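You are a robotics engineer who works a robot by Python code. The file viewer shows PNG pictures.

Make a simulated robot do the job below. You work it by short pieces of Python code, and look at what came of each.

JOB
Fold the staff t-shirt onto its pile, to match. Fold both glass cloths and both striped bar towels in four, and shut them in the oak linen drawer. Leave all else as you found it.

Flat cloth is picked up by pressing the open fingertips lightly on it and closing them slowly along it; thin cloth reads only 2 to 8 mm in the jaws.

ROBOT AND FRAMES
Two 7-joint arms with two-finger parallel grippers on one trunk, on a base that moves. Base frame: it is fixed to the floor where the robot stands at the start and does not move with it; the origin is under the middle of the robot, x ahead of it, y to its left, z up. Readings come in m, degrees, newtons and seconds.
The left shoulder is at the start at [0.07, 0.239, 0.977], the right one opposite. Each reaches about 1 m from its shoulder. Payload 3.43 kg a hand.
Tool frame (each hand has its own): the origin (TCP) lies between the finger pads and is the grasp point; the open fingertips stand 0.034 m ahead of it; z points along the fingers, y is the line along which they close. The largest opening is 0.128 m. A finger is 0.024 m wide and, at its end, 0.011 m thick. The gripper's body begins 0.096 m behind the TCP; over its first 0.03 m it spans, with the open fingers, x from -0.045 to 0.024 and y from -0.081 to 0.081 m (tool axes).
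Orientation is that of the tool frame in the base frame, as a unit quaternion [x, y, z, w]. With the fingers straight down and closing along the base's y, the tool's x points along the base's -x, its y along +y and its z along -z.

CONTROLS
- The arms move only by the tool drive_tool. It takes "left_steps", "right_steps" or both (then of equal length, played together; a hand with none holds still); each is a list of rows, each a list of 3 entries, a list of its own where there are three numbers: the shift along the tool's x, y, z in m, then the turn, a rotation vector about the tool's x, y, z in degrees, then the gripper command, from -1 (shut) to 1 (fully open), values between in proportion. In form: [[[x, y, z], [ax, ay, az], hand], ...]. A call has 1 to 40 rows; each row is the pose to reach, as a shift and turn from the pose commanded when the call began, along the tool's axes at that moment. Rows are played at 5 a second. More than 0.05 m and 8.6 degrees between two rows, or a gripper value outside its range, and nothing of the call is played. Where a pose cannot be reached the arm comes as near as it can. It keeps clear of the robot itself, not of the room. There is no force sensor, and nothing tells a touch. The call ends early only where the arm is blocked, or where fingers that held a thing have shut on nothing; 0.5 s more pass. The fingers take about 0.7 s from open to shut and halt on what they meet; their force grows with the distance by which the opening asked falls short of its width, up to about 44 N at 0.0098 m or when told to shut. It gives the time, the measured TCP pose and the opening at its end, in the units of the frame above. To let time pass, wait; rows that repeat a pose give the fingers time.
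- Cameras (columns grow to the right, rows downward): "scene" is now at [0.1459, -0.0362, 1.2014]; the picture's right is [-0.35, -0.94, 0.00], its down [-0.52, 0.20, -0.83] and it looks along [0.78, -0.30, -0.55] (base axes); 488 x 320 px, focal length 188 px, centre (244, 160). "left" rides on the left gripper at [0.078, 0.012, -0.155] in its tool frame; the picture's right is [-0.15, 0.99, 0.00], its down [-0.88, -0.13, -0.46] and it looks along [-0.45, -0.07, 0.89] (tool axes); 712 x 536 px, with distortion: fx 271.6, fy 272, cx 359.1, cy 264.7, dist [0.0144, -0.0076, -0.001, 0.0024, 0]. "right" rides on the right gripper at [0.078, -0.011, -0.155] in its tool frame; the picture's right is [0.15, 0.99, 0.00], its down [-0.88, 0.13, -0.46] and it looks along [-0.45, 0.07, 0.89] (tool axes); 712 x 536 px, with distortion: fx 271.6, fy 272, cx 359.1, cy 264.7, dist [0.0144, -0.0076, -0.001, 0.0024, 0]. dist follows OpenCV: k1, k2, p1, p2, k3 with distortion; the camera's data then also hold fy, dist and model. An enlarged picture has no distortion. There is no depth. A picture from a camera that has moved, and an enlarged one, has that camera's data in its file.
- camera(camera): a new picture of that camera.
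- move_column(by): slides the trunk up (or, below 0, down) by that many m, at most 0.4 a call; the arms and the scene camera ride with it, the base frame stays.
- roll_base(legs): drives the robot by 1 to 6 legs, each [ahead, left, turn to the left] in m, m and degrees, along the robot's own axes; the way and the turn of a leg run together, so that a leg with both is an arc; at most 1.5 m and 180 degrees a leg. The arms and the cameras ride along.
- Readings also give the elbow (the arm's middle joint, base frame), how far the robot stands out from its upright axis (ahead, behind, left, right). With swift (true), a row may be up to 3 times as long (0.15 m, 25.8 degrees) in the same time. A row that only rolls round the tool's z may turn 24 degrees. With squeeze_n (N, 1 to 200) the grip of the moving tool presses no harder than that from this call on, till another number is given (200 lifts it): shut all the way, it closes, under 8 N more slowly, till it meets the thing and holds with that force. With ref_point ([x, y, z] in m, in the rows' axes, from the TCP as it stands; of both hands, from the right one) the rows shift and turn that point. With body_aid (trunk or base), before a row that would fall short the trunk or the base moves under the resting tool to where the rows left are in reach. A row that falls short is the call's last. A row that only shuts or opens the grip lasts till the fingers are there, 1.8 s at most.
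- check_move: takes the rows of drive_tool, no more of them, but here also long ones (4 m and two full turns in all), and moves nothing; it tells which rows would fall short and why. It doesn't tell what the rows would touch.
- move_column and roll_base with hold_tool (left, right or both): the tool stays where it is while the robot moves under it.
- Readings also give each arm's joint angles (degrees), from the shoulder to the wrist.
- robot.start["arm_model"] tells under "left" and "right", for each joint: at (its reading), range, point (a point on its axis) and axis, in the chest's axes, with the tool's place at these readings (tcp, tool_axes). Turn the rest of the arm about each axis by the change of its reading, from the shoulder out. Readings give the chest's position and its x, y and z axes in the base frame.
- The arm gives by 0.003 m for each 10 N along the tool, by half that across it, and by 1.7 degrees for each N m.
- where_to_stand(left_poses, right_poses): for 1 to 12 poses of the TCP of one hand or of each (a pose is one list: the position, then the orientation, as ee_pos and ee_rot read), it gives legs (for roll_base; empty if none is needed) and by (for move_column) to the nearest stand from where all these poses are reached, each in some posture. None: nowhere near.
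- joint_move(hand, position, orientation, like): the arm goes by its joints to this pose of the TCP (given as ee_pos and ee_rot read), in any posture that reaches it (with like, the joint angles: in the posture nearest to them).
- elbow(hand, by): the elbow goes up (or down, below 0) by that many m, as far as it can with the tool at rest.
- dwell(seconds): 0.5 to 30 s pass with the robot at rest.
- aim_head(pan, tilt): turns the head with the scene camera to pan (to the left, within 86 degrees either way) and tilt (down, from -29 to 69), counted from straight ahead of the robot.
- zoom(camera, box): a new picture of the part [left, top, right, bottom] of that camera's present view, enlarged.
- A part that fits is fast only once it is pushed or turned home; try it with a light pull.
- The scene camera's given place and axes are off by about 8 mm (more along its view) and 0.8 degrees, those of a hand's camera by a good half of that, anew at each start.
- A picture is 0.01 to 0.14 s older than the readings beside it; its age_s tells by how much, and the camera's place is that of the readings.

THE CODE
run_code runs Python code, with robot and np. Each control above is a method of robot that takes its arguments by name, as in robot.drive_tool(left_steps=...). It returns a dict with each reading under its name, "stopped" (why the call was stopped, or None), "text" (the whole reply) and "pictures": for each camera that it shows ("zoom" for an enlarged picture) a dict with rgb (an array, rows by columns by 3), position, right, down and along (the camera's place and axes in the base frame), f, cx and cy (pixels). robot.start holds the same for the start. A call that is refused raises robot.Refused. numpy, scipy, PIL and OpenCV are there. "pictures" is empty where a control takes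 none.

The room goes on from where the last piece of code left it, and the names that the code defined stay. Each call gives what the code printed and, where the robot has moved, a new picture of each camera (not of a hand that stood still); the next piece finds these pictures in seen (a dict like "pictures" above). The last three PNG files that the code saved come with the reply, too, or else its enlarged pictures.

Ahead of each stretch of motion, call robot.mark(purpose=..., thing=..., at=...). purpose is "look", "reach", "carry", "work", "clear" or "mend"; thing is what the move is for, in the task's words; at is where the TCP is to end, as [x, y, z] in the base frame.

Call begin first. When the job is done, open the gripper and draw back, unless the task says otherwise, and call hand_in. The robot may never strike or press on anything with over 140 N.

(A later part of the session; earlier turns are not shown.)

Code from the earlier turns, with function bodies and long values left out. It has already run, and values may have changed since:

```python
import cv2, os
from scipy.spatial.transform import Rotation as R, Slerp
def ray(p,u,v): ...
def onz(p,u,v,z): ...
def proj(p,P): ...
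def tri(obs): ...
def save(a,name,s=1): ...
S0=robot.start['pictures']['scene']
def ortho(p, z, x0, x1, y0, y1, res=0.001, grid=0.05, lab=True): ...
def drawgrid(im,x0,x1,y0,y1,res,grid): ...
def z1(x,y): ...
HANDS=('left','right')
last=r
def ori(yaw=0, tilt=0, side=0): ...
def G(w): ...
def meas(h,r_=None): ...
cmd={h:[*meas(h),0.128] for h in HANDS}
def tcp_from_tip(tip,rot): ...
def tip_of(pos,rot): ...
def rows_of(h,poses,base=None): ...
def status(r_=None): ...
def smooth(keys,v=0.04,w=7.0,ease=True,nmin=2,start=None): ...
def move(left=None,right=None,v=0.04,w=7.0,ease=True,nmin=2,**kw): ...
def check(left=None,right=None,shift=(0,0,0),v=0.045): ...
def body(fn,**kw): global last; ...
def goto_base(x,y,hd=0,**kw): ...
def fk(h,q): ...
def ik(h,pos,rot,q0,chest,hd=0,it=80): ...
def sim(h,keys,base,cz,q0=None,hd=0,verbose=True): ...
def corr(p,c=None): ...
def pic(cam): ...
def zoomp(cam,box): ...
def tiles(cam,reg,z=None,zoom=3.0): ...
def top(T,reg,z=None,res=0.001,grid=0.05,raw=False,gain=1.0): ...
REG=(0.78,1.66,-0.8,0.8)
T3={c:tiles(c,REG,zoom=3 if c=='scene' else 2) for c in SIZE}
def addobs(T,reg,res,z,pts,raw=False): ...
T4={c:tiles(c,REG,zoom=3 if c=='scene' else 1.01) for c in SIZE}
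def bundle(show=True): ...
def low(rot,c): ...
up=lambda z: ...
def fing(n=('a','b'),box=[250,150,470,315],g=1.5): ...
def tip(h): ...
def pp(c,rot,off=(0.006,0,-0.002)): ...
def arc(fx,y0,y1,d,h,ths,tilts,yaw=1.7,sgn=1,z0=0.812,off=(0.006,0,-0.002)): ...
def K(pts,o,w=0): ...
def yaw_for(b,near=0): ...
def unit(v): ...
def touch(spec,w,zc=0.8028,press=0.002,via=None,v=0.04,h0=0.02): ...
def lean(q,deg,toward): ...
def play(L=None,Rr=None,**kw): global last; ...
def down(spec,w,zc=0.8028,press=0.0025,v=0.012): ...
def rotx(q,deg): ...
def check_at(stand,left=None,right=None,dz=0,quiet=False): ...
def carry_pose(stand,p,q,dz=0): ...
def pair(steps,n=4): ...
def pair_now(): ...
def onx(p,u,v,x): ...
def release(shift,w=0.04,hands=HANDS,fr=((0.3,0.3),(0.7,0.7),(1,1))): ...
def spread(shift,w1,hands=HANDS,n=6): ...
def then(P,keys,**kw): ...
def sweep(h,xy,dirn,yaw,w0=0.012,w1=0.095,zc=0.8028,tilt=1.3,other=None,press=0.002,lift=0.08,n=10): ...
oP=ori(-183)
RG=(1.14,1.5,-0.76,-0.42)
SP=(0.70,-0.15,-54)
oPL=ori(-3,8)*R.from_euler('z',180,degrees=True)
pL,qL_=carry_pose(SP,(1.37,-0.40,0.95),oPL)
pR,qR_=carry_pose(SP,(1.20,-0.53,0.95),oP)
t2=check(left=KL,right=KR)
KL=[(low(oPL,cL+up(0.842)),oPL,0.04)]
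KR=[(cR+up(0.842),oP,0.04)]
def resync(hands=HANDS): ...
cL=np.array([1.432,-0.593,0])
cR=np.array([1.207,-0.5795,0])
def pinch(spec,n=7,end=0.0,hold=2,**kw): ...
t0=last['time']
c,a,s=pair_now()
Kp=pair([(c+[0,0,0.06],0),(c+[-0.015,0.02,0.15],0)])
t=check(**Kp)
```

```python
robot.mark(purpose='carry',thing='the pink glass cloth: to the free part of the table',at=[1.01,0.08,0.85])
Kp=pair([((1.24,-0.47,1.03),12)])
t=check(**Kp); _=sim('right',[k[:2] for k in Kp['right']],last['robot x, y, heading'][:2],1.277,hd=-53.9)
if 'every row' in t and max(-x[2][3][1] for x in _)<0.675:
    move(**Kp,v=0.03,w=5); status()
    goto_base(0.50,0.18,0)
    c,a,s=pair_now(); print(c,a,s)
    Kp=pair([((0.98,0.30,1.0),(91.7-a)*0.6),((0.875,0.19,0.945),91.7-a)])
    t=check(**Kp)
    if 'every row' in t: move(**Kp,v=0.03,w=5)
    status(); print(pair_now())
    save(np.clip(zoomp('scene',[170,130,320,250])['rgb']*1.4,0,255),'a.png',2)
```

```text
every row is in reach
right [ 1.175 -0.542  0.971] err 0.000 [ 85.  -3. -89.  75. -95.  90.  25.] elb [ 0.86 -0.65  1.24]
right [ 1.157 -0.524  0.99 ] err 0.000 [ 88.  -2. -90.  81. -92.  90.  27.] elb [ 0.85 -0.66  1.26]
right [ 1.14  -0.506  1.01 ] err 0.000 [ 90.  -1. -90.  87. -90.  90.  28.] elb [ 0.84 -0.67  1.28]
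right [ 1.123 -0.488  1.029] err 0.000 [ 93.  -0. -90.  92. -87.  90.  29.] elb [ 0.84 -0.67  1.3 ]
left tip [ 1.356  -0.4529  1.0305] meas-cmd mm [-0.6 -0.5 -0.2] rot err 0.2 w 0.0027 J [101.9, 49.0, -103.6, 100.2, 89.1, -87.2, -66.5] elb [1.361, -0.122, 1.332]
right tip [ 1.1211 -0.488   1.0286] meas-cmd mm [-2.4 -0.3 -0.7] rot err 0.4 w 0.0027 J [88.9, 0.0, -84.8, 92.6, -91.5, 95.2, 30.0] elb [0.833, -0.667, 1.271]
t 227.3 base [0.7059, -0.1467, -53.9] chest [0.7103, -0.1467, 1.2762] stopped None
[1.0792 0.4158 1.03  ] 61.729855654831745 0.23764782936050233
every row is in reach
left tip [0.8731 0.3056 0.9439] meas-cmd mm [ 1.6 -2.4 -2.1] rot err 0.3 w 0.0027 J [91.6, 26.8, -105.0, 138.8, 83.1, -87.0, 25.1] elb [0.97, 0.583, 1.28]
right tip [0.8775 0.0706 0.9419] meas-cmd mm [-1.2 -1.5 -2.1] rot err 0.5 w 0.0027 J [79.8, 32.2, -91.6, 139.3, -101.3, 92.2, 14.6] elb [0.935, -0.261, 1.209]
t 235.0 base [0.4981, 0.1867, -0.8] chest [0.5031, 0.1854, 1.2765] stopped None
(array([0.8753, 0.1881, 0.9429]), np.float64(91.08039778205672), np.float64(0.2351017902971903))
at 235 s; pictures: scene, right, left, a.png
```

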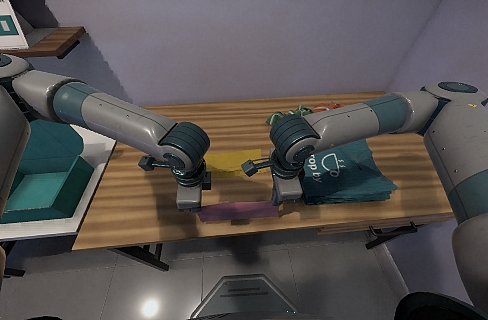

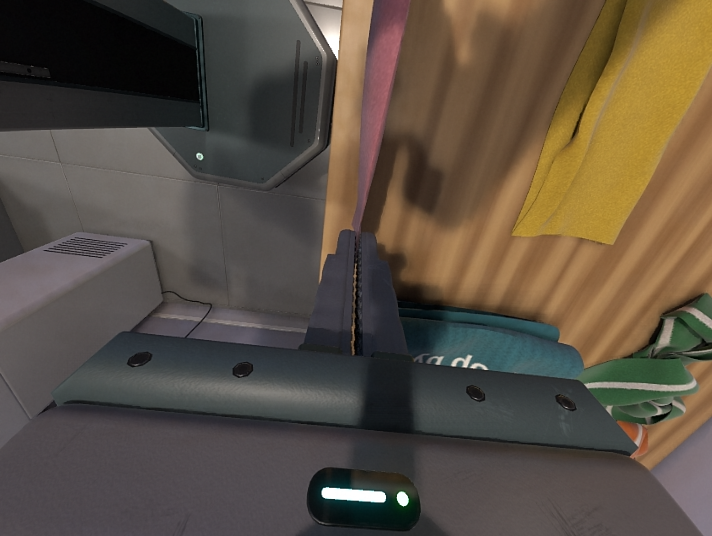

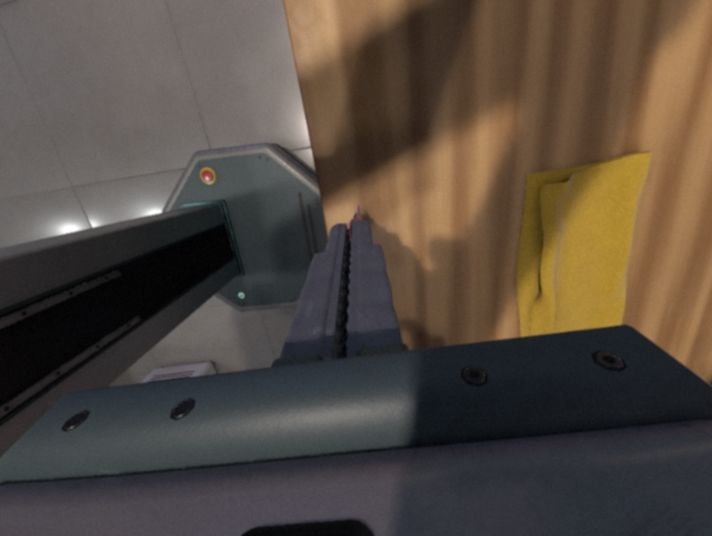

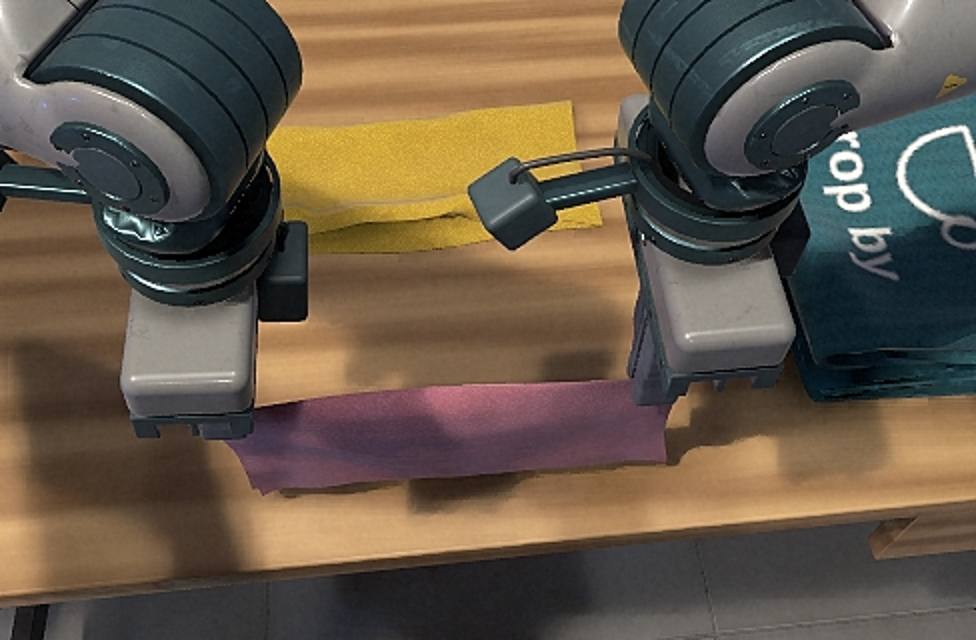

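```python
def lay(steps,dirn,extra=0.0):
    """steps: (centre, lean deg); both hands keep their spacing, fingers lean back against dirn"""
    a_,b_=tip('left'),tip('right'); c0=(a_+b_)/2; u=unit(a_-b_)*extra/2; back=(-dirn[0],-dirn[1])
    return dict(left=[(np.array(c)+a_-c0+u,lean(cmd['left'][1],l,back),cmd['left'][2]) for c,l in steps],right=[(np.array(c)+b_-c0-u,lean(cmd['right'][1],l,back),cmd['right'][2]) for c,l in steps])
dX=np.array([np.cos(np.radians(1.5)),np.sin(np.radians(1.5)),0])
Kp=lay([((0.905,0.191,0.915),5),((0.955,0.192,0.862),20),((1.008,0.193,0.818),42)],dX,0.002)
t=check(**Kp)
if 'every row' in t:
    robot.mark(purpose='carry',thing='the pink glass cloth: lay it down in half',at=[1.03,0.075,0.843])
    move(**Kp,v=0.02,w=6)
    robot.mark(purpose='clear',thing='the pink glass cloth: let go',at=[1.05,0.075,0.95])
    P=release((0.008,0,0.003),w=0.02,fr=((0.5,0.6),(1,1)))
    P=then(P,{h:[(tip_of(*P[h][-1][:2])+[0.03,0,0.025],cmd[h][1],0.02),(tip_of(*P[h][-1][:2])+[0.03,0,0.11],lean(cmd[h][1],30,dX),0.04)] for h in HANDS},v=0.03)
    play(P['left'],P['right'])
    status()
    RF=(0.82,1.26,-0.02,0.4)
    save(top(tiles('scene',RF,zoom=3),RF,z=0.803,res=0.0005,grid=0.02,gain=1.4),'a.png')
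```

```text
every row is in reach
left tip [1.0443 0.3103 0.9306] meas-cmd mm [ 2.  -1.8 -1.5] rot err 0.2 w 0.0386 J [90.9, 26.2, -103.9, 99.0, 97.8, -87.4, -16.4] elb [0.972, 0.579, 1.275]
right tip [1.0487 0.0717 0.9284] meas-cmd mm [-1.1 -2.5 -1.5] rot err 0.3 w 0.0386 J [82.0, 27.8, -90.8, 98.2, -86.9, 90.7, -22.3] elb [0.952, -0.232, 1.221]
t 240.8 base [0.4981, 0.1867, -0.8] chest [0.5042, 0.1853, 1.2759] stopped None
at 241 s; pictures: scene, right, left, a.png
```

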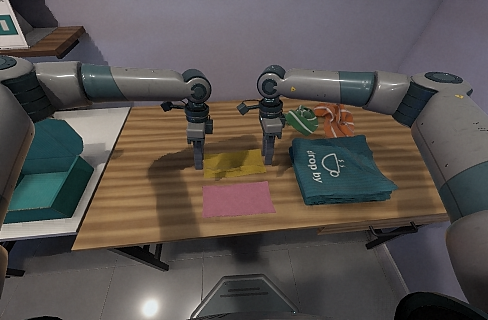

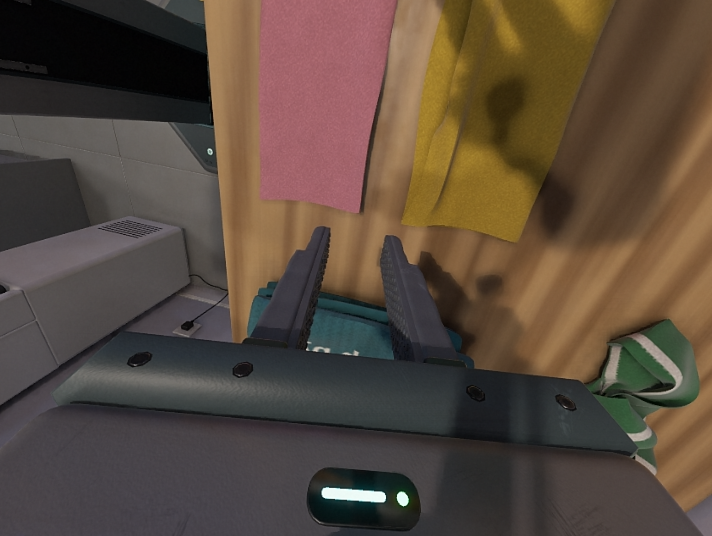

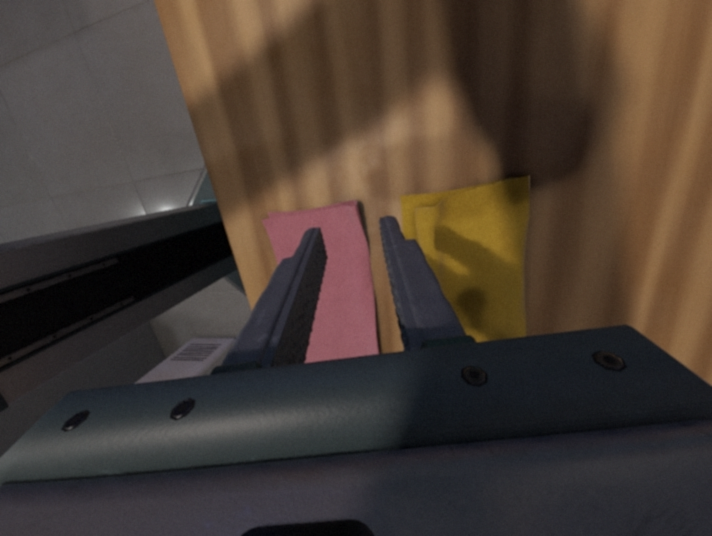

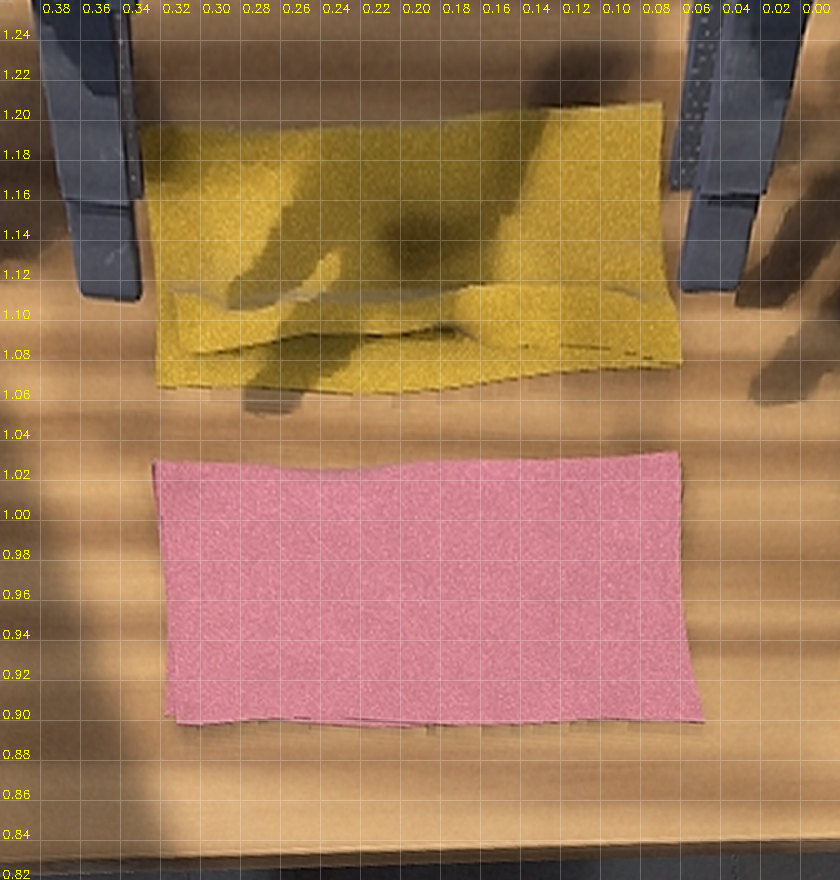

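```python
def px_of(T,reg,res,z,c_,r_,raw=True):
    p=T[0]; u,v=proj(p if raw else corr(p),[reg[1]-r_*res,reg[3]-c_*res,z])[0]; return (corr(p),u,v)
Z0=dict(S0); Z0.update(f=502.4,cx=254.7,cy=240.0,cam='scene'); Z0=corr(Z0)
for n_,a_,b_,c_ in (('postL',(937,732),(954,721),(269,229)),('postR',(1072,728),(1083,716),(351,210)),('barL',(941,756),(960,746),(281,238)),('barR',(1070,750),(1080,741),(358,218)),('panel bottom left',(763,753),(802,734),(165,279))):
    print(n_,tri([px_of(T4['scene'],REG,0.00115,0.805,*a_),px_of(T3['right'],REG,0.00115,0.805,*b_),(Z0,*c_)]))
def front(T,x0,slope,reg,res=0.0007,grid=0.02,gain=1.5):
    z0,z1,y0,y1=reg; zs=z1-res*np.arange(int(round((z1-z0)/res))); ys=y1-res*np.arange(int(round((y1-y0)/res)))
    Y,Zz=np.meshgrid(ys,zs); P=np.stack([x0+slope*Y.ravel(),Y.ravel(),Zz.ravel()],1); im=np.zeros(Y.shape+(3,),np.uint8)
    for p in T:
        p=corr(p) if 'cam' in p else p; c=P-p['position']; dep=c@p['along']; uv=proj(p,P)-0.5; H,W=p['rgb'].shape[:2]
        ok=((dep>0.01)&(uv[:,0]>=1)&(uv[:,0]<W-2)&(uv[:,1]>=1)&(uv[:,1]<H-2)).reshape(Y.shape)
        uv=np.clip(uv,-10,2000).reshape(Y.shape+(2,)).astype(np.float32)
        im[ok]=cv2.remap(np.ascontiguousarray(p['rgb']).astype(np.uint8),uv[...,0],uv[...,1],cv2.INTER_CUBIC)[ok]
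    return drawgrid(np.clip(im*gain,0,255).astype(np.uint8),z0,z1,y0,y1,res,grid)
S0['cam']='scene'
save(front([S0],0.845,-0.03,(0.58,0.84,-0.8,-0.04),grid=0.04,gain=2.0),'a.png')
```

```text
postL (array([ 0.8527, -0.3294,  0.7145]), [0.15572324630342133, 0.776621494872949, 1.0864429952443504])
postR (array([ 0.8576, -0.4986,  0.7148]), [0.06498006452440114, 0.7478299594179446, 0.9920869156564499])
barL (array([ 0.8222, -0.3385,  0.711 ]), [0.6150260050348367, 1.228280149482119, 0.3438710663458789])
barR (array([ 0.8268, -0.4948,  0.7157]), [0.5503379917921147, 1.109277592633761, 0.7892386752477587])
panel bottom left (array([ 0.85  , -0.1355,  0.659 ]), [0.26558783475886083, 0.637232862378191, 1.770387871176541])
at 241 s; pictures: a.png
```

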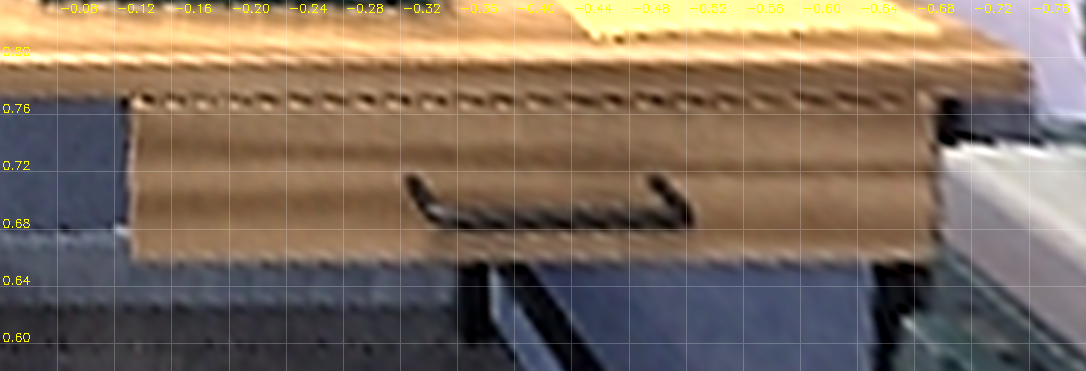

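```python
HB=np.array([0.823,-0.414,0.714]); dT=np.array([np.cos(np.radians(1.7)),np.sin(np.radians(1.7)),0])
for ln in (45,55,65):
    qH=lean(ori(-88.3),ln,dT); f=qH.apply([0,0,1])
    KR=[((0.86,-0.15,0.95),lean(ori(-88.3),10,dT),0.035),(HB-0.05*f,qH,0.035),(HB+0.017*f,qH,0.035),(HB+0.017*f-0.15*dT,qH,0),(HB+0.017*f-0.3*dT,qH,0)]
    print(ln); check(right=KR); _=sim('right',[k[:2] for k in KR[1:]],(0.498,0.187),1.276)
```

```text
45
right hand would fall short: row 1, 2, 3, 4, 5 (row 1: joint 4 at its end (1 is at the shoulder); short by 0.055 m and 4.0 degrees; another posture of the arm reaches the last pose; with body_aid the robot looks for a place from which the rows are in reach)
right [ 0.788 -0.415  0.749] err 0.003 [ 123.  145. -145.  110. -105.   30. -123.] elb [ 0.3  -0.32  1.07]
right [ 0.835 -0.414  0.702] err 0.071 [ 136.  145. -145.  103. -111.   35. -125.] elb [ 0.36 -0.32  1.01]
right [ 0.685 -0.418  0.702] err 0.064 [ 115.  145. -145.  102.  -73.   21. -160.] elb [ 0.27 -0.32  1.11]
right [ 0.535 -0.423  0.702] err 0.140 [ 110.  145. -139.   97.  -61.   37. -170.] elb [ 0.26 -0.32  1.14]
55
right hand would fall short: row 1, 2, 3, 4, 5 (row 1: joint 4 at its end (1 is at the shoulder); short by 0.055 m and 4.0 degrees; another posture of the arm reaches the last pose; with body_aid the robot looks for a place from which the rows are in reach)
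right [ 0.782 -0.415  0.743] err 0.149 [ 111.  133. -145.  106. -157.   -8.  -63.] elb [ 0.32 -0.38  1.15]
right [ 0.837 -0.414  0.704] err 0.224 [ 120.  132. -145.  103. -154.   -5.  -67.] elb [ 0.35 -0.39  1.12]
right [ 0.687 -0.418  0.704] err 0.181 [ 107.  139. -145.   98. -162.  -21.  -62.] elb [ 0.28 -0.35  1.16]
right [ 0.537 -0.422  0.704] err 0.204 [  99.  145. -145.   88. -162.  -42.  -63.] elb [ 0.24 -0.32  1.19]
65
right hand would fall short: row 1, 2, 3, 4, 5 (row 1: joint 4 at its end (1 is at the shoulder); short by 0.055 m and 4.0 degrees; another posture of the arm reaches the last pose; with body_aid the robot looks for a place from which the rows are in reach)
right [ 0.778 -0.415  0.735] err 0.178 [ 116.  140. -145.   99. -162.  -22.  -62.] elb [ 0.3  -0.35  1.11]
right [ 0.838 -0.414  0.707] err 0.232 [ 124.  138. -145.   97. -162.  -18.  -62.] elb [ 0.33 -0.35  1.08]
right [ 0.688 -0.418  0.707] err 0.201 [ 112.  144. -145.   91. -162.  -35.  -63.] elb [ 0.27 -0.32  1.12]
right [ 0.539 -0.422  0.707] err 0.234 [ 105.  145. -145.   80. -162.  -55.  -63.] elb [ 0.25 -0.32  1.16]
at 241 s; pictures: scene
```

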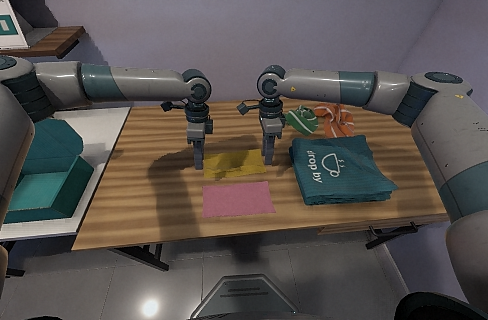

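```python
good=[]
for S in ((0.35,0.05,0),(0.25,0.05,0),(0.2,-0.02,0),(0.3,0.1,-20),(0.35,0.12,-30),(0.42,0.15,-35),(0.45,0.18,-45)):
    for ln in (20,30):
        qH=lean(ori(-88.3),ln,dT); f=qH.apply([0,0,1])
        KR=[(HB-0.06*f,qH,0.035),(HB+0.017*f,qH,0.035),(HB+0.017*f-0.15*dT,qH,0),(HB+0.017*f-0.3*dT,qH,0)]
        t=check_at(S,right=KR,quiet=True); o=sim('right',[k[:2] for k in KR],S[:2],1.276,hd=S[2],verbose=False)
        print(S,ln,t[:75],'| J5',[int(x[0][4]) for x in o],'elb y',[round(x[2][3][1],2) for x in o],'err',round(max(x[1] for x in o),3))
```

```text
(0.35, 0.05, 0) 20 every row is in reach | J5 [-139, -143, -161, -147] elb y [np.float64(-0.61), np.float64(-0.59), np.float64(-0.61), np.float64(-0.46)] err 0.0
(0.35, 0.05, 0) 30 every row is in reach | J5 [-162, -161, -161, -140] elb y [np.float64(-0.61), np.float64(-0.59), np.float64(-0.55), np.float64(-0.39)] err 0.0
(0.25, 0.05, 0) 20 every row is in reach | J5 [-127, -128, -150, -161] elb y [np.float64(-0.59), np.float64(-0.56), np.float64(-0.6), np.float64(-0.6)] err 0.0
(0.25, 0.05, 0) 30 every row is in reach | J5 [-148, -149, -161, -161] elb y [np.float64(-0.6), np.float64(-0.57), np.float64(-0.59), np.float64(-0.53)] err 0.0
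(0.2, -0.02, 0) 20 every row is in reach | J5 [-128, -129, -148, -162] elb y [np.float64(-0.62), np.float64(-0.59), np.float64(-0.64), np.float64(-0.65)] err 0.0
(0.2, -0.02, 0) 30 every row is in reach | J5 [-147, -148, -162, -161] elb y [np.float64(-0.63), np.float64(-0.6), np.float64(-0.64), np.float64(-0.54)] err 0.0
(0.3, 0.1, -20) 20 every row is in reach | J5 [-120, -121, -135, -151] elb y [np.float64(-0.54), np.float64(-0.51), np.float64(-0.55), np.float64(-0.56)] err 0.0
(0.3, 0.1, -20) 30 every row is in reach | J5 [-134, -134, -150, -161] elb y [np.float64(-0.55), np.float64(-0.52), np.float64(-0.55), np.float64(-0.54)] err 0.0
(0.35, 0.12, -30) 20 every row is in reach | J5 [-119, -120, -131, -142] elb y [np.float64(-0.51), np.float64(-0.49), np.float64(-0.52), np.float64(-0.52)] err 0.0
(0.35, 0.12, -30) 30 every row is in reach | J5 [-130, -130, -143, -156] elb y [np.float64(-0.52), np.float64(-0.49), np.float64(-0.52), np.float64(-0.51)] err 0.0
(0.42, 0.15, -35) 20 every row is in reach | J5 [-118, -119, -128, -136] elb y [np.float64(-0.49), np.float64(-0.47), np.float64(-0.49), np.float64(-0.47)] err 0.0
(0.42, 0.15, -35) 30 every row is in reach | J5 [-127, -128, -138, -148] elb y [np.float64(-0.49), np.float64(-0.47), np.float64(-0.48), np.float64(-0.46)] err 0.0
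(0.45, 0.18, -45) 20 every row is in reach | J5 [-113, -113, -119, -121] elb y [np.float64(-0.44), np.float64(-0.41), np.float64(-0.43), np.float64(-0.41)] err 0.0
(0.45, 0.18, -45) 30 every row is in reach | J5 [-118, -117, -123, -120] elb y [np.float64(-0.44), np.float64(-0.42), np.float64(-0.43), np.float64(-0.41)] err 0.0
at 241 s; pictures: scene
```

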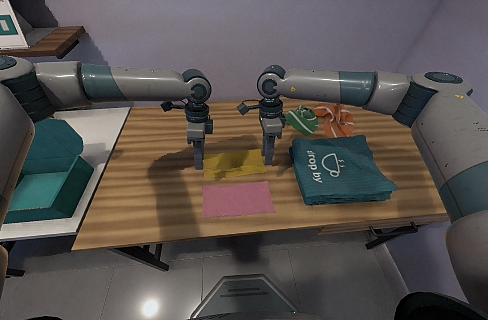

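```python
SD=(0.42,0.15,-35)
robot.mark(purpose='reach',thing='the oak linen drawer: its handle',at=[0.815,-0.414,0.73])
goto_base(*SD)
qH=lean(ori(-88.3),28,dT); fH=qH.apply([0,0,1])
KR=[((0.775,-0.38,0.85),lean(ori(-98),20,dT),0.03),(HB-0.035*fH,qH,0.03)]
KL=[((0.99,0.05,0.95),ori(-130),0.045),((1.02,0.13,0.95),ori(-135),0.045)]
t=check(left=KL,right=KR)
if 'every row' in t:
    move(left=KL,right=KR,v=0.035); status()
    HZ={'right':zoomp('right',[200,60,520,300]),'scene':zoomp('scene',[200,170,320,260])}
    for c,n_ in (('right','a'),('scene','b')):
        im=np.clip(HZ[c]['rgb']*1.6,0,255).astype(np.uint8).copy()
        for yy in (-0.33,-0.37,-0.414,-0.46,-0.498):
            u,v=proj(corr(HZ[c]),[0.823-0.03*(yy+0.414),yy,0.714])[0]; cv2.circle(im,(int(u),int(v)),2,(255,0,0),-1)
        save(im,n_+'.png',1.5)
```

```text
every row is in reach
left tip [1.0193 0.1278 0.9494] meas-cmd mm [-0.9 -2.4 -0.6] rot err 0.6 w 0.0447 J [93.6, 60.8, -104.1, 121.4, 85.2, -79.9, -38.6] elb [1.015, 0.462, 1.284]
right tip [ 0.8046 -0.4159  0.7431] meas-cmd mm [-2.1 -1.3 -1.9] rot err 0.4 w 0.0297 J [61.6, 49.9, -95.7, 98.2, -126.8, 39.7, -64.3] elb [0.378, -0.488, 1.13]
t 245.8 base [0.4206, 0.1499, -35.2] chest [0.4241, 0.1473, 1.2762] stopped None
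at 246 s; pictures: scene, right, left, a.png, b.png
```

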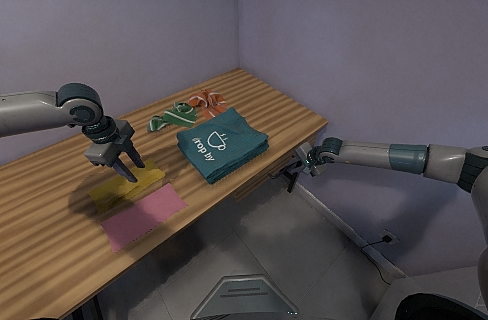

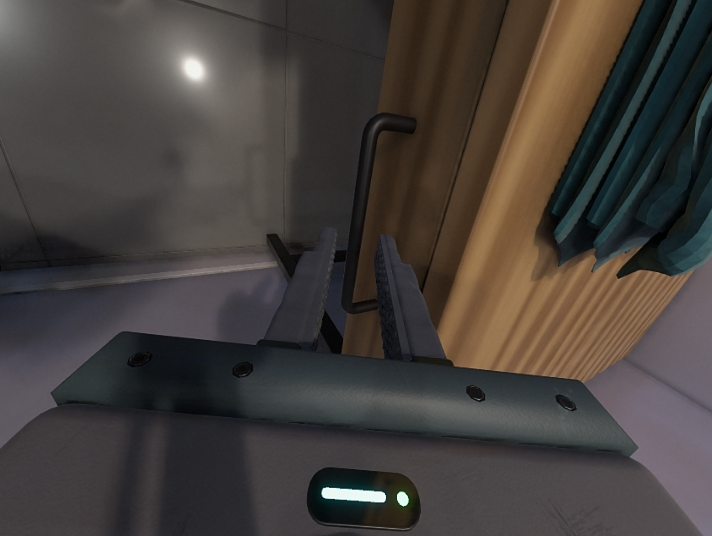

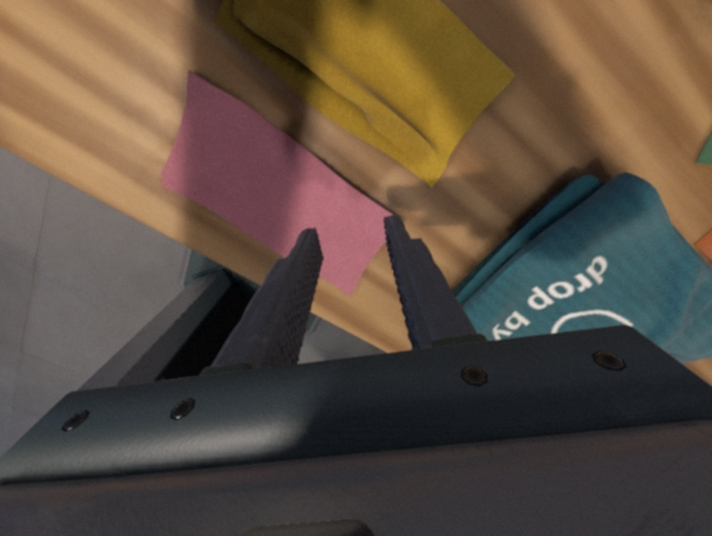

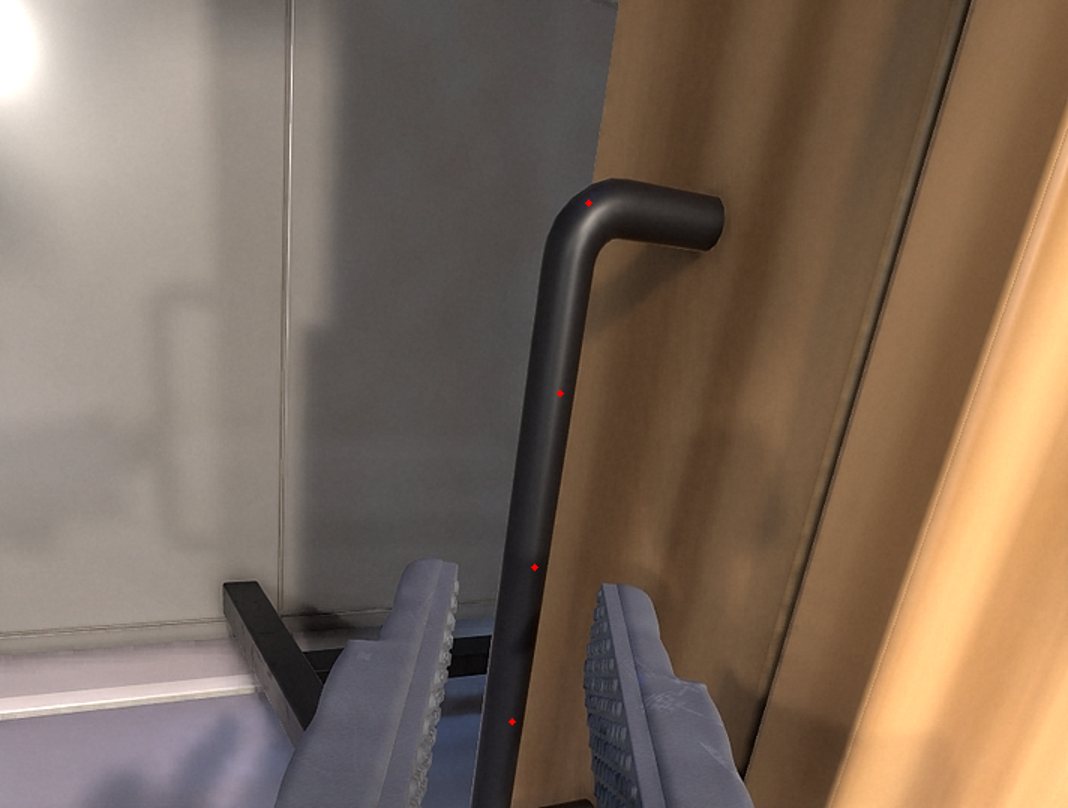

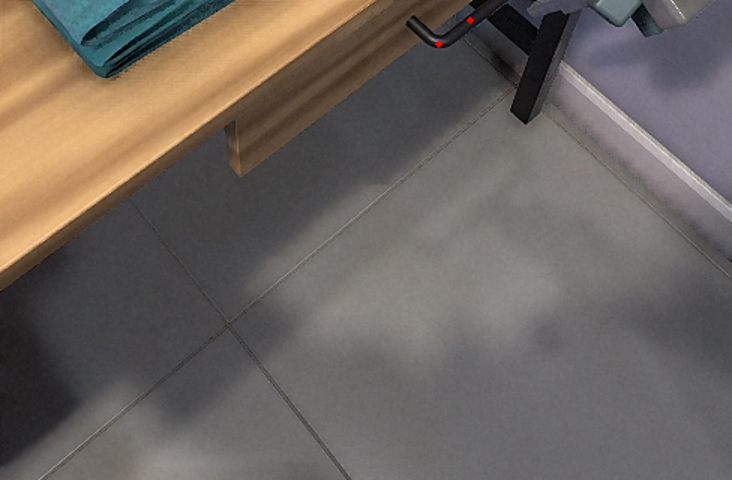

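```python
move(right=[(HB+0.018*fH+[0,0.001,0.002],qH,0.03)],v=0.02)
robot.mark(purpose='work',thing='the oak linen drawer: pull it open',at=[0.595,-0.42,0.73])
p,q,w=cmd['right']; play(None,[(p,q,0.0)])
print(last['right_gripper_width']); status()
tH=tip('right').copy()
if last['right_gripper_width']>0.004:
    move(right=[(tH-0.22*dT,qH,0)],v=0.025)
status()
save(np.clip(zoomp('scene',[230,110,380,230])['rgb']*1.7,0,255),'a.png',2)
```

```text
0.0118
left tip [1.0193 0.1278 0.9494] meas-cmd mm [-0.9 -2.4 -0.6] rot err 0.6 w 0.0447 J [93.6, 60.7, -104.1, 121.4, 85.2, -80.0, -38.6] elb [1.016, 0.461, 1.284]
right tip [ 0.8294 -0.4147  0.6983] meas-cmd mm [-2.1 -1.9 -1.8] rot err 0.2 w 0.0118 J [58.7, 44.4, -95.9, 89.3, -126.7, 36.2, -66.5] elb [0.409, -0.473, 1.103]
t 248.5 base [0.4206, 0.1499, -35.2] chest [0.4243, 0.1475, 1.2762] stopped None
left tip [1.0196 0.1275 0.9491] meas-cmd mm [-0.6 -2.7 -0.9] rot err 0.6 w 0.0447 J [93.6, 60.7, -104.1, 121.2, 85.2, -79.9, -38.6] elb [1.016, 0.461, 1.284]
right tip [ 0.6139 -0.4207  0.6986] meas-cmd mm [ 1.9 -1.4 -1.7] rot err 0.9 w 0.0118 J [46.1, 69.0, -94.9, 110.0, -143.3, 27.8, -60.0] elb [0.222, -0.479, 1.148]
t 251.3 base [0.4206, 0.1499, -35.2] chest [0.4243, 0.1473, 1.2764] stopped None
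at 251 s; pictures: scene, right, a.png
```

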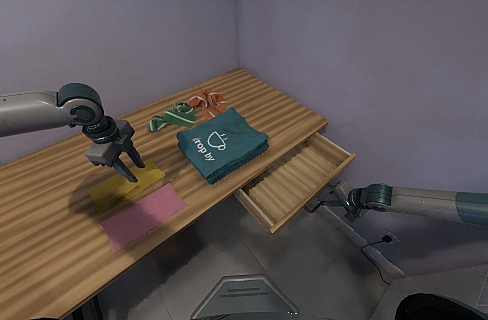

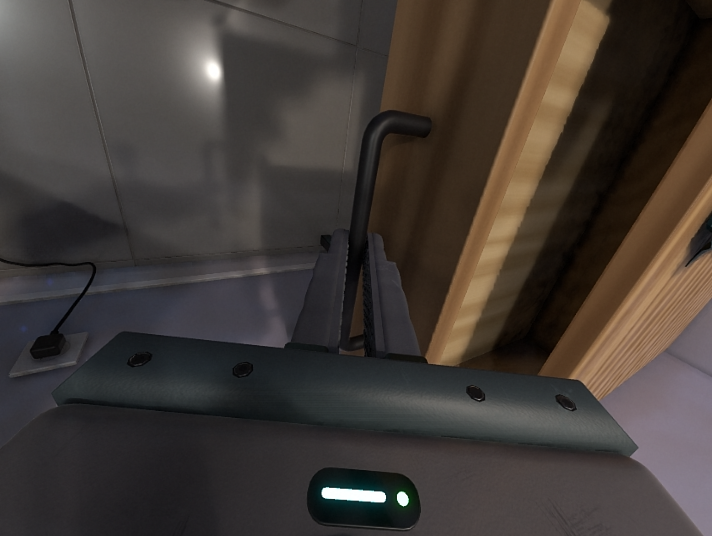

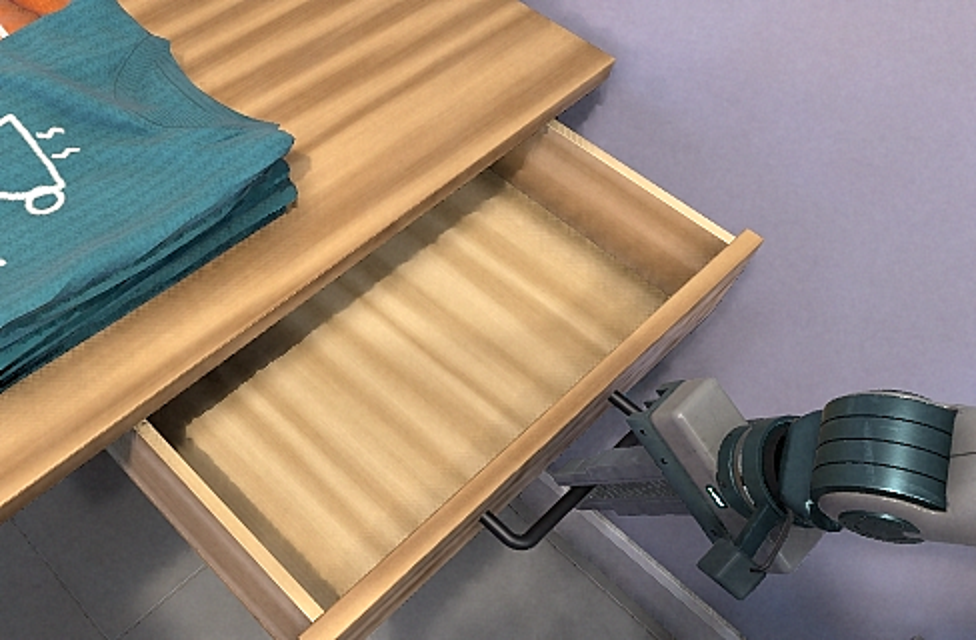

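```python
Zd=zoomp('right',[440,0,712,380]); save(np.clip((Zd['rgb']/255.)**0.5*330,0,255),'a.png',1.5)
RD=(0.52,1.0,-0.76,-0.08)
Td=tiles('scene',RD,z=0.7,zoom=3)
save(np.hstack([top(Td,RD,z=0.668,res=0.001,grid=0.05,gain=1.7),top(Td,RD,z=0.755,res=0.001,grid=0.05,gain=1.7)]),'b.png')
Rr_=pic('right'); im=top([Rr_],(0.6,1.2,-0.76,-0.08),z=0.668,res=0.001,grid=0); save(drawgrid(np.clip((im/255.)**0.5*330,0,255).astype(np.uint8),0.6,1.2,-0.76,-0.08,0.001,0.05),'c.png')
```

```text
at 251 s; pictures: a.png, b.png, c.png
```

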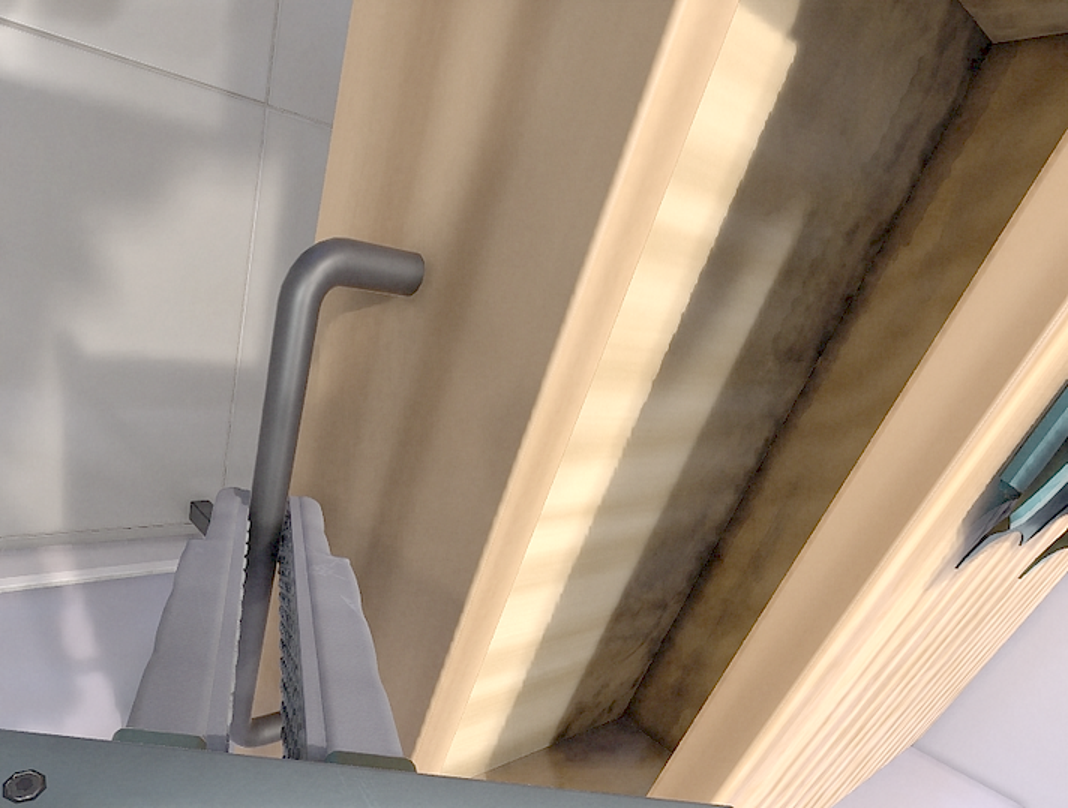

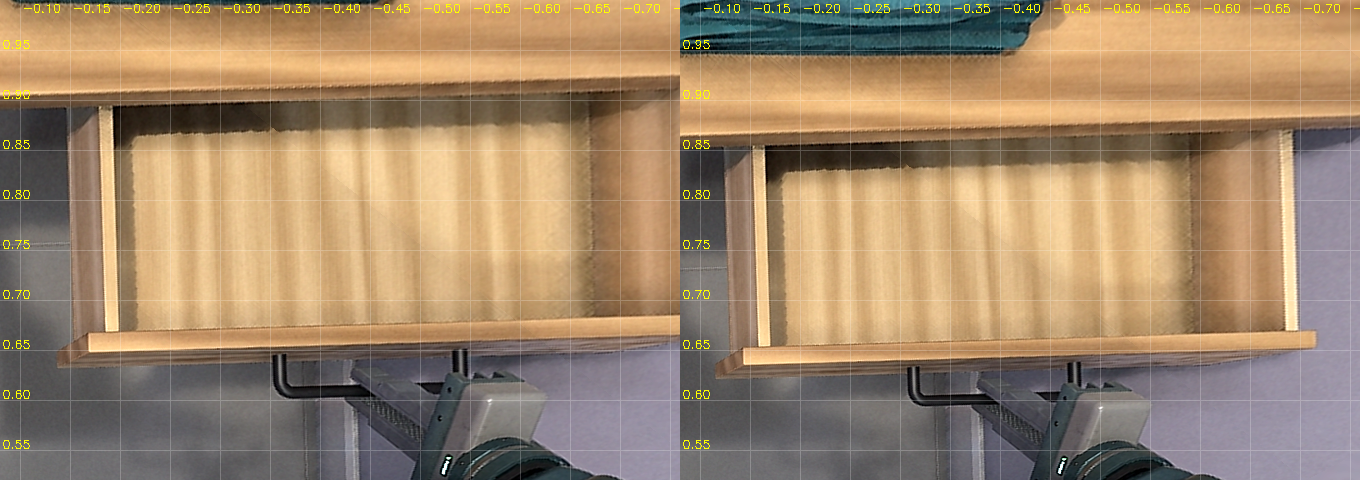

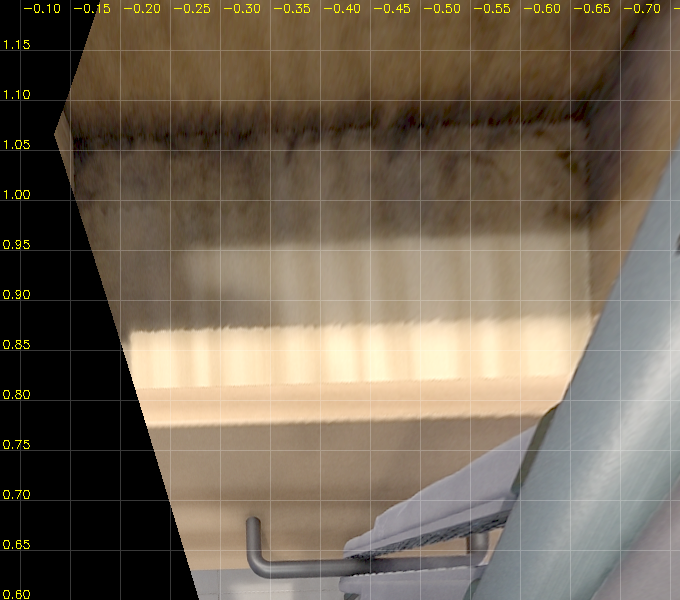

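```python
t=check(right=[(tH-0.31*dT,qH,0)])
move(right=[(tH-0.275*dT,qH,0)],v=0.018)
e=meas('right')[0]-cmd['right'][0]; print(e*1000)
if e[0]<0.005 and 'every row' in t:
    move(right=[(tH-0.31*dT,qH,0)],v=0.012)
    e=meas('right')[0]-cmd['right'][0]; print(e*1000)
status()
```

```text
every row is in reach
[ 2.5872 -1.2189 -1.6272]
[ 2.5718 -1.1806 -1.6272]
left tip [1.0193 0.1276 0.9494] meas-cmd mm [-0.9 -2.6 -0.6] rot err 0.6 w 0.0447 J [93.6, 60.6, -104.1, 121.2, 85.3, -79.9, -38.7] elb [1.016, 0.461, 1.284]
right tip [ 0.5246 -0.4231  0.6987] meas-cmd mm [ 2.6 -1.2 -1.6] rot err 0.9 w 0.0118 J [38.3, 78.1, -93.8, 112.9, -150.3, 20.1, -57.8] elb [0.162, -0.465, 1.181]
t 254.4 base [0.4206, 0.1499, -35.2] chest [0.4236, 0.1476, 1.2764] stopped None
at 254 s; pictures: scene, right
```

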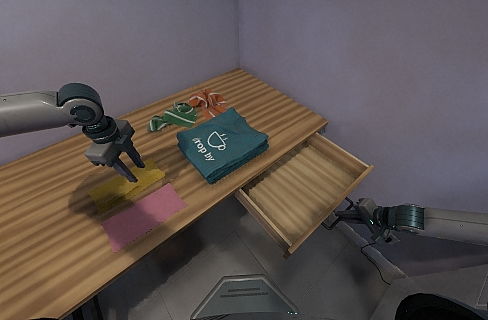

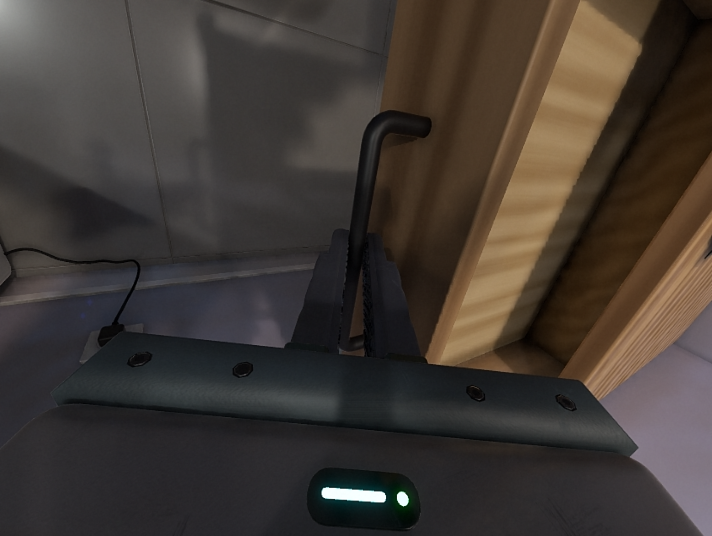

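```python
oC=ori(-178.3); dY=np.array([-np.sin(np.radians(1.7)),np.cos(np.radians(1.7)),0])
def drop_keys(x,y0,L,zf,q,dirn,ln=18,w=0):
    b=(-dirn[0],-dirn[1]); p0=np.array([x,y0,zf])
    return [(p0-0.02*dirn+up(L+0.03),q,w),(p0+0.005*dirn+up(L-0.005),q,w),(p0+0.5*L*dirn+up(0.52*L),lean(q,ln/2,b),w),(p0+L*dirn+up(0.014),lean(q,ln,b),w)]
for S in ((0.42,0.15,-35),(0.41,0.13,-50),(0.40,0.12,-58)):
    for x,px in ((0.775,1.135),(0.64,0.965)):
        K_=[((px,0.19,0.85),oC),((px,0.19,0.80),oC),((px-0.05,0.15,0.97),oC),((0.78,-0.05,0.97),oC),((x,-0.33,0.92),oC)]+[k[:2] for k in drop_keys(x,-0.335,0.112,0.668,oC,dY)]
        print(S,x,check_at(S,left=K_,quiet=True)[:170])
```

```text
(0.42, 0.15, -35) 0.775 every row is in reach
(0.42, 0.15, -35) 0.64 left hand would fall short: row 6 (row 6: the arm would meet the robot's body; short by 0.018 m and 0.0 degrees; another posture of the arm reaches the last pose; with bo
(0.41, 0.13, -50) 0.775 every row is in reach
(0.41, 0.13, -50) 0.64 left hand would fall short: row 3, 4, 5 (row 3: joint 4 at its end (1 is at the shoulder); short by 0.057 m and 0.0 degrees; another posture of the arm reaches the last p
(0.4, 0.12, -58) 0.775 left hand would fall short: row 4, 5 (row 4: joint 4 at its end (1 is at the shoulder); short by 0.157 m and 0.0 degrees; another posture of the arm reaches the last pose
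(0.4, 0.12, -58) 0.64 left hand would fall short: row 3, 4, 5, 6 (row 3: joint 4 at its end (1 is at the shoulder); short by 0.074 m and 0.0 degrees; another posture of the arm reaches the las
at 254 s; pictures: scene
```

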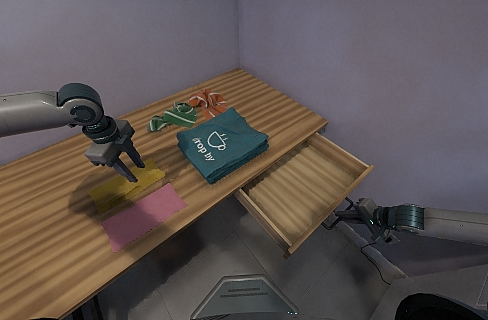

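```python
robot.mark(purpose='clear',thing='the oak linen drawer: let go of the handle',at=[0.5,-0.54,0.97])
p,q,w=cmd['right']; play(None,[(p+0.004*dT,q,0.03)])
robot.mark(purpose='reach',thing='the yellow glass cloth: its middle',at=[1.138,0.195,0.836])
cY=np.array([1.140,0.1945,0]); oY2=ori(-177.3)
KR=[(tip('right')-0.05*fH,qH,0.03),((0.48,-0.46,0.85),lean(ori(-95),14,dT),0.03),((0.49,-0.54,0.94),ori(-115),0.04)]
KL=[((1.05,0.145,0.935),ori(-148),0.05),((1.11,0.18,0.89),ori(-168),0.05),(cY+up(0.845),oY2,0.055)]
t=check(left=KL,right=KR); _=sim('right',[k[:2] for k in KR],(0.4206,0.15),1.276,hd=-35.2)
if 'every row' in t:
    move(left=KL,right=KR,v=0.035); status()
    RF=(1.02,1.26,0.02,0.38)
    save(np.vstack([top(tiles('left',RF,zoom=1.5),RF,z=0.803,res=0.0005,grid=0.02,gain=1.2),top(tiles('scene',RF,zoom=4),RF,z=0.803,res=0.0005,grid=0.02,gain=1.2)]),'a.png')
```

```text
every row is in reach
right [ 0.502 -0.423  0.744] err 0.000 [  43.   84.  -97.  119. -143.   22.  -64.] elb [ 0.14 -0.46  1.22]
right [ 0.48 -0.46  0.85] err 0.000 [  62.   91.  -94.  126. -109.   51.  -81.] elb [ 0.11 -0.45  1.26]
right [ 0.49 -0.54  0.94] err 0.000 [ 74.  84. -84. 113. -95.  82. -70.] elb [ 0.16 -0.48  1.26]
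left tip [1.1392 0.1925 0.8454] meas-cmd mm [-1.  -2.   0.4] rot err 0.3 w 0.0538 J [84.9, 63.1, -108.1, 98.2, 83.7, -67.8, -105.3] elb [1.007, 0.479, 1.247]
right tip [ 0.4864 -0.5411  0.9363] meas-cmd mm [-3.9 -1.3 -3.7] rot err 0.7 w 0.0398 J [68.6, 84.4, -77.9, 113.3, -95.2, 81.9, -70.8] elb [0.154, -0.473, 1.256]
t 258.6 base [0.4206, 0.1499, -35.2] chest [0.4231, 0.1475, 1.2761] stopped None
at 259 s; pictures: scene, right, left, a.png
```

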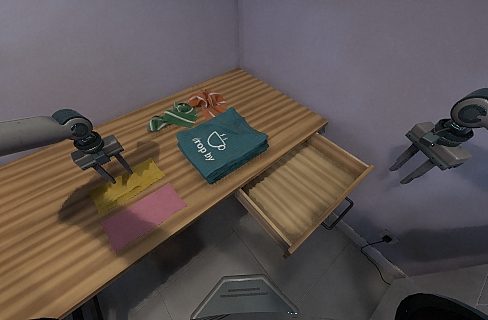

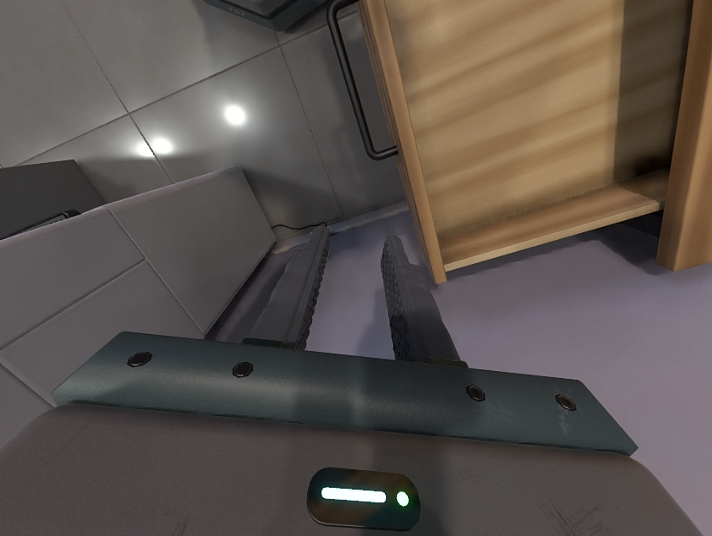

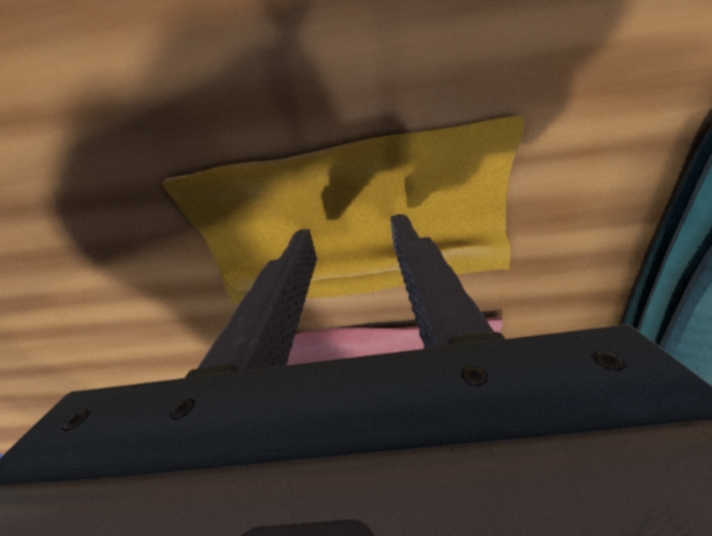

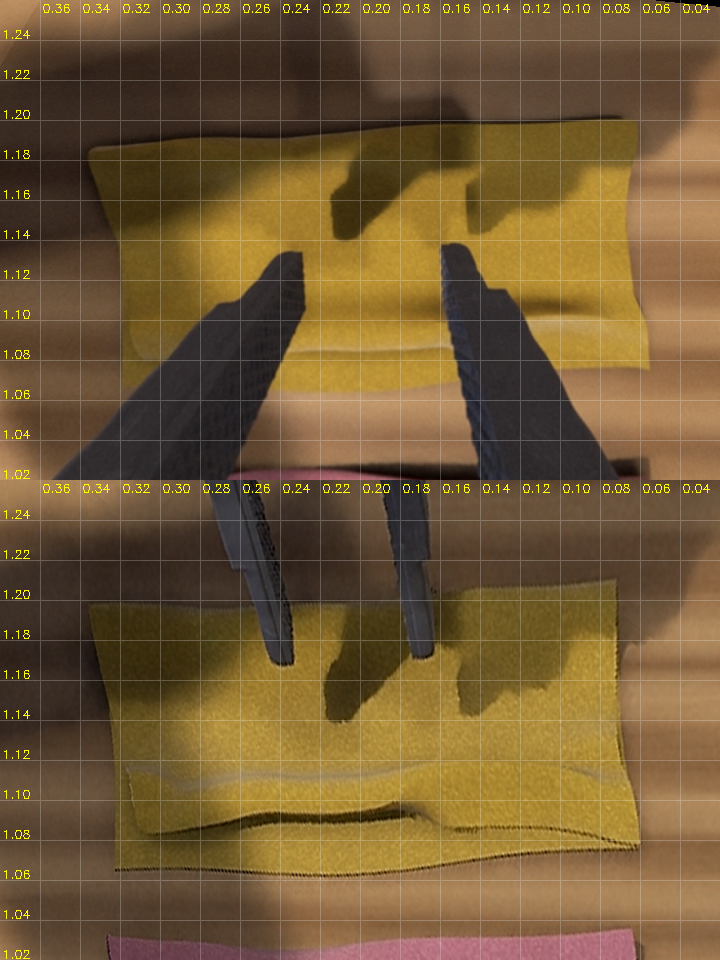

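```python
resync()
cY=np.array([1.134,0.195,0])
down({'left':(cY,oY2)},0.055,zc=0.8028,v=0.015)
robot.mark(purpose='work',thing='the yellow glass cloth: second fold',at=[1.11,0.19,0.98])
t0=last['time']
pinch({'left':(-0.008,0,0)},n=8,hold=1)
print(last['time']-t0,last['left_gripper_width'])
move(left=[((1.12,0.195,0.86),oY2,0)],v=0.02)
print(last['left_gripper_width'])
save(np.clip(zoomp('scene',[85,145,185,225])['rgb']*1.5,0,255),'a.png',2)
fing(('b',None),box=[200,110,520,350],g=1.3)
```

```text
left give mm 1.9 tip [1.1343 0.1949 0.8022] w 0.0538
2.1999999999999886 0.007
0.0069
at 264 s; pictures: scene, left, a.png, b.png
```

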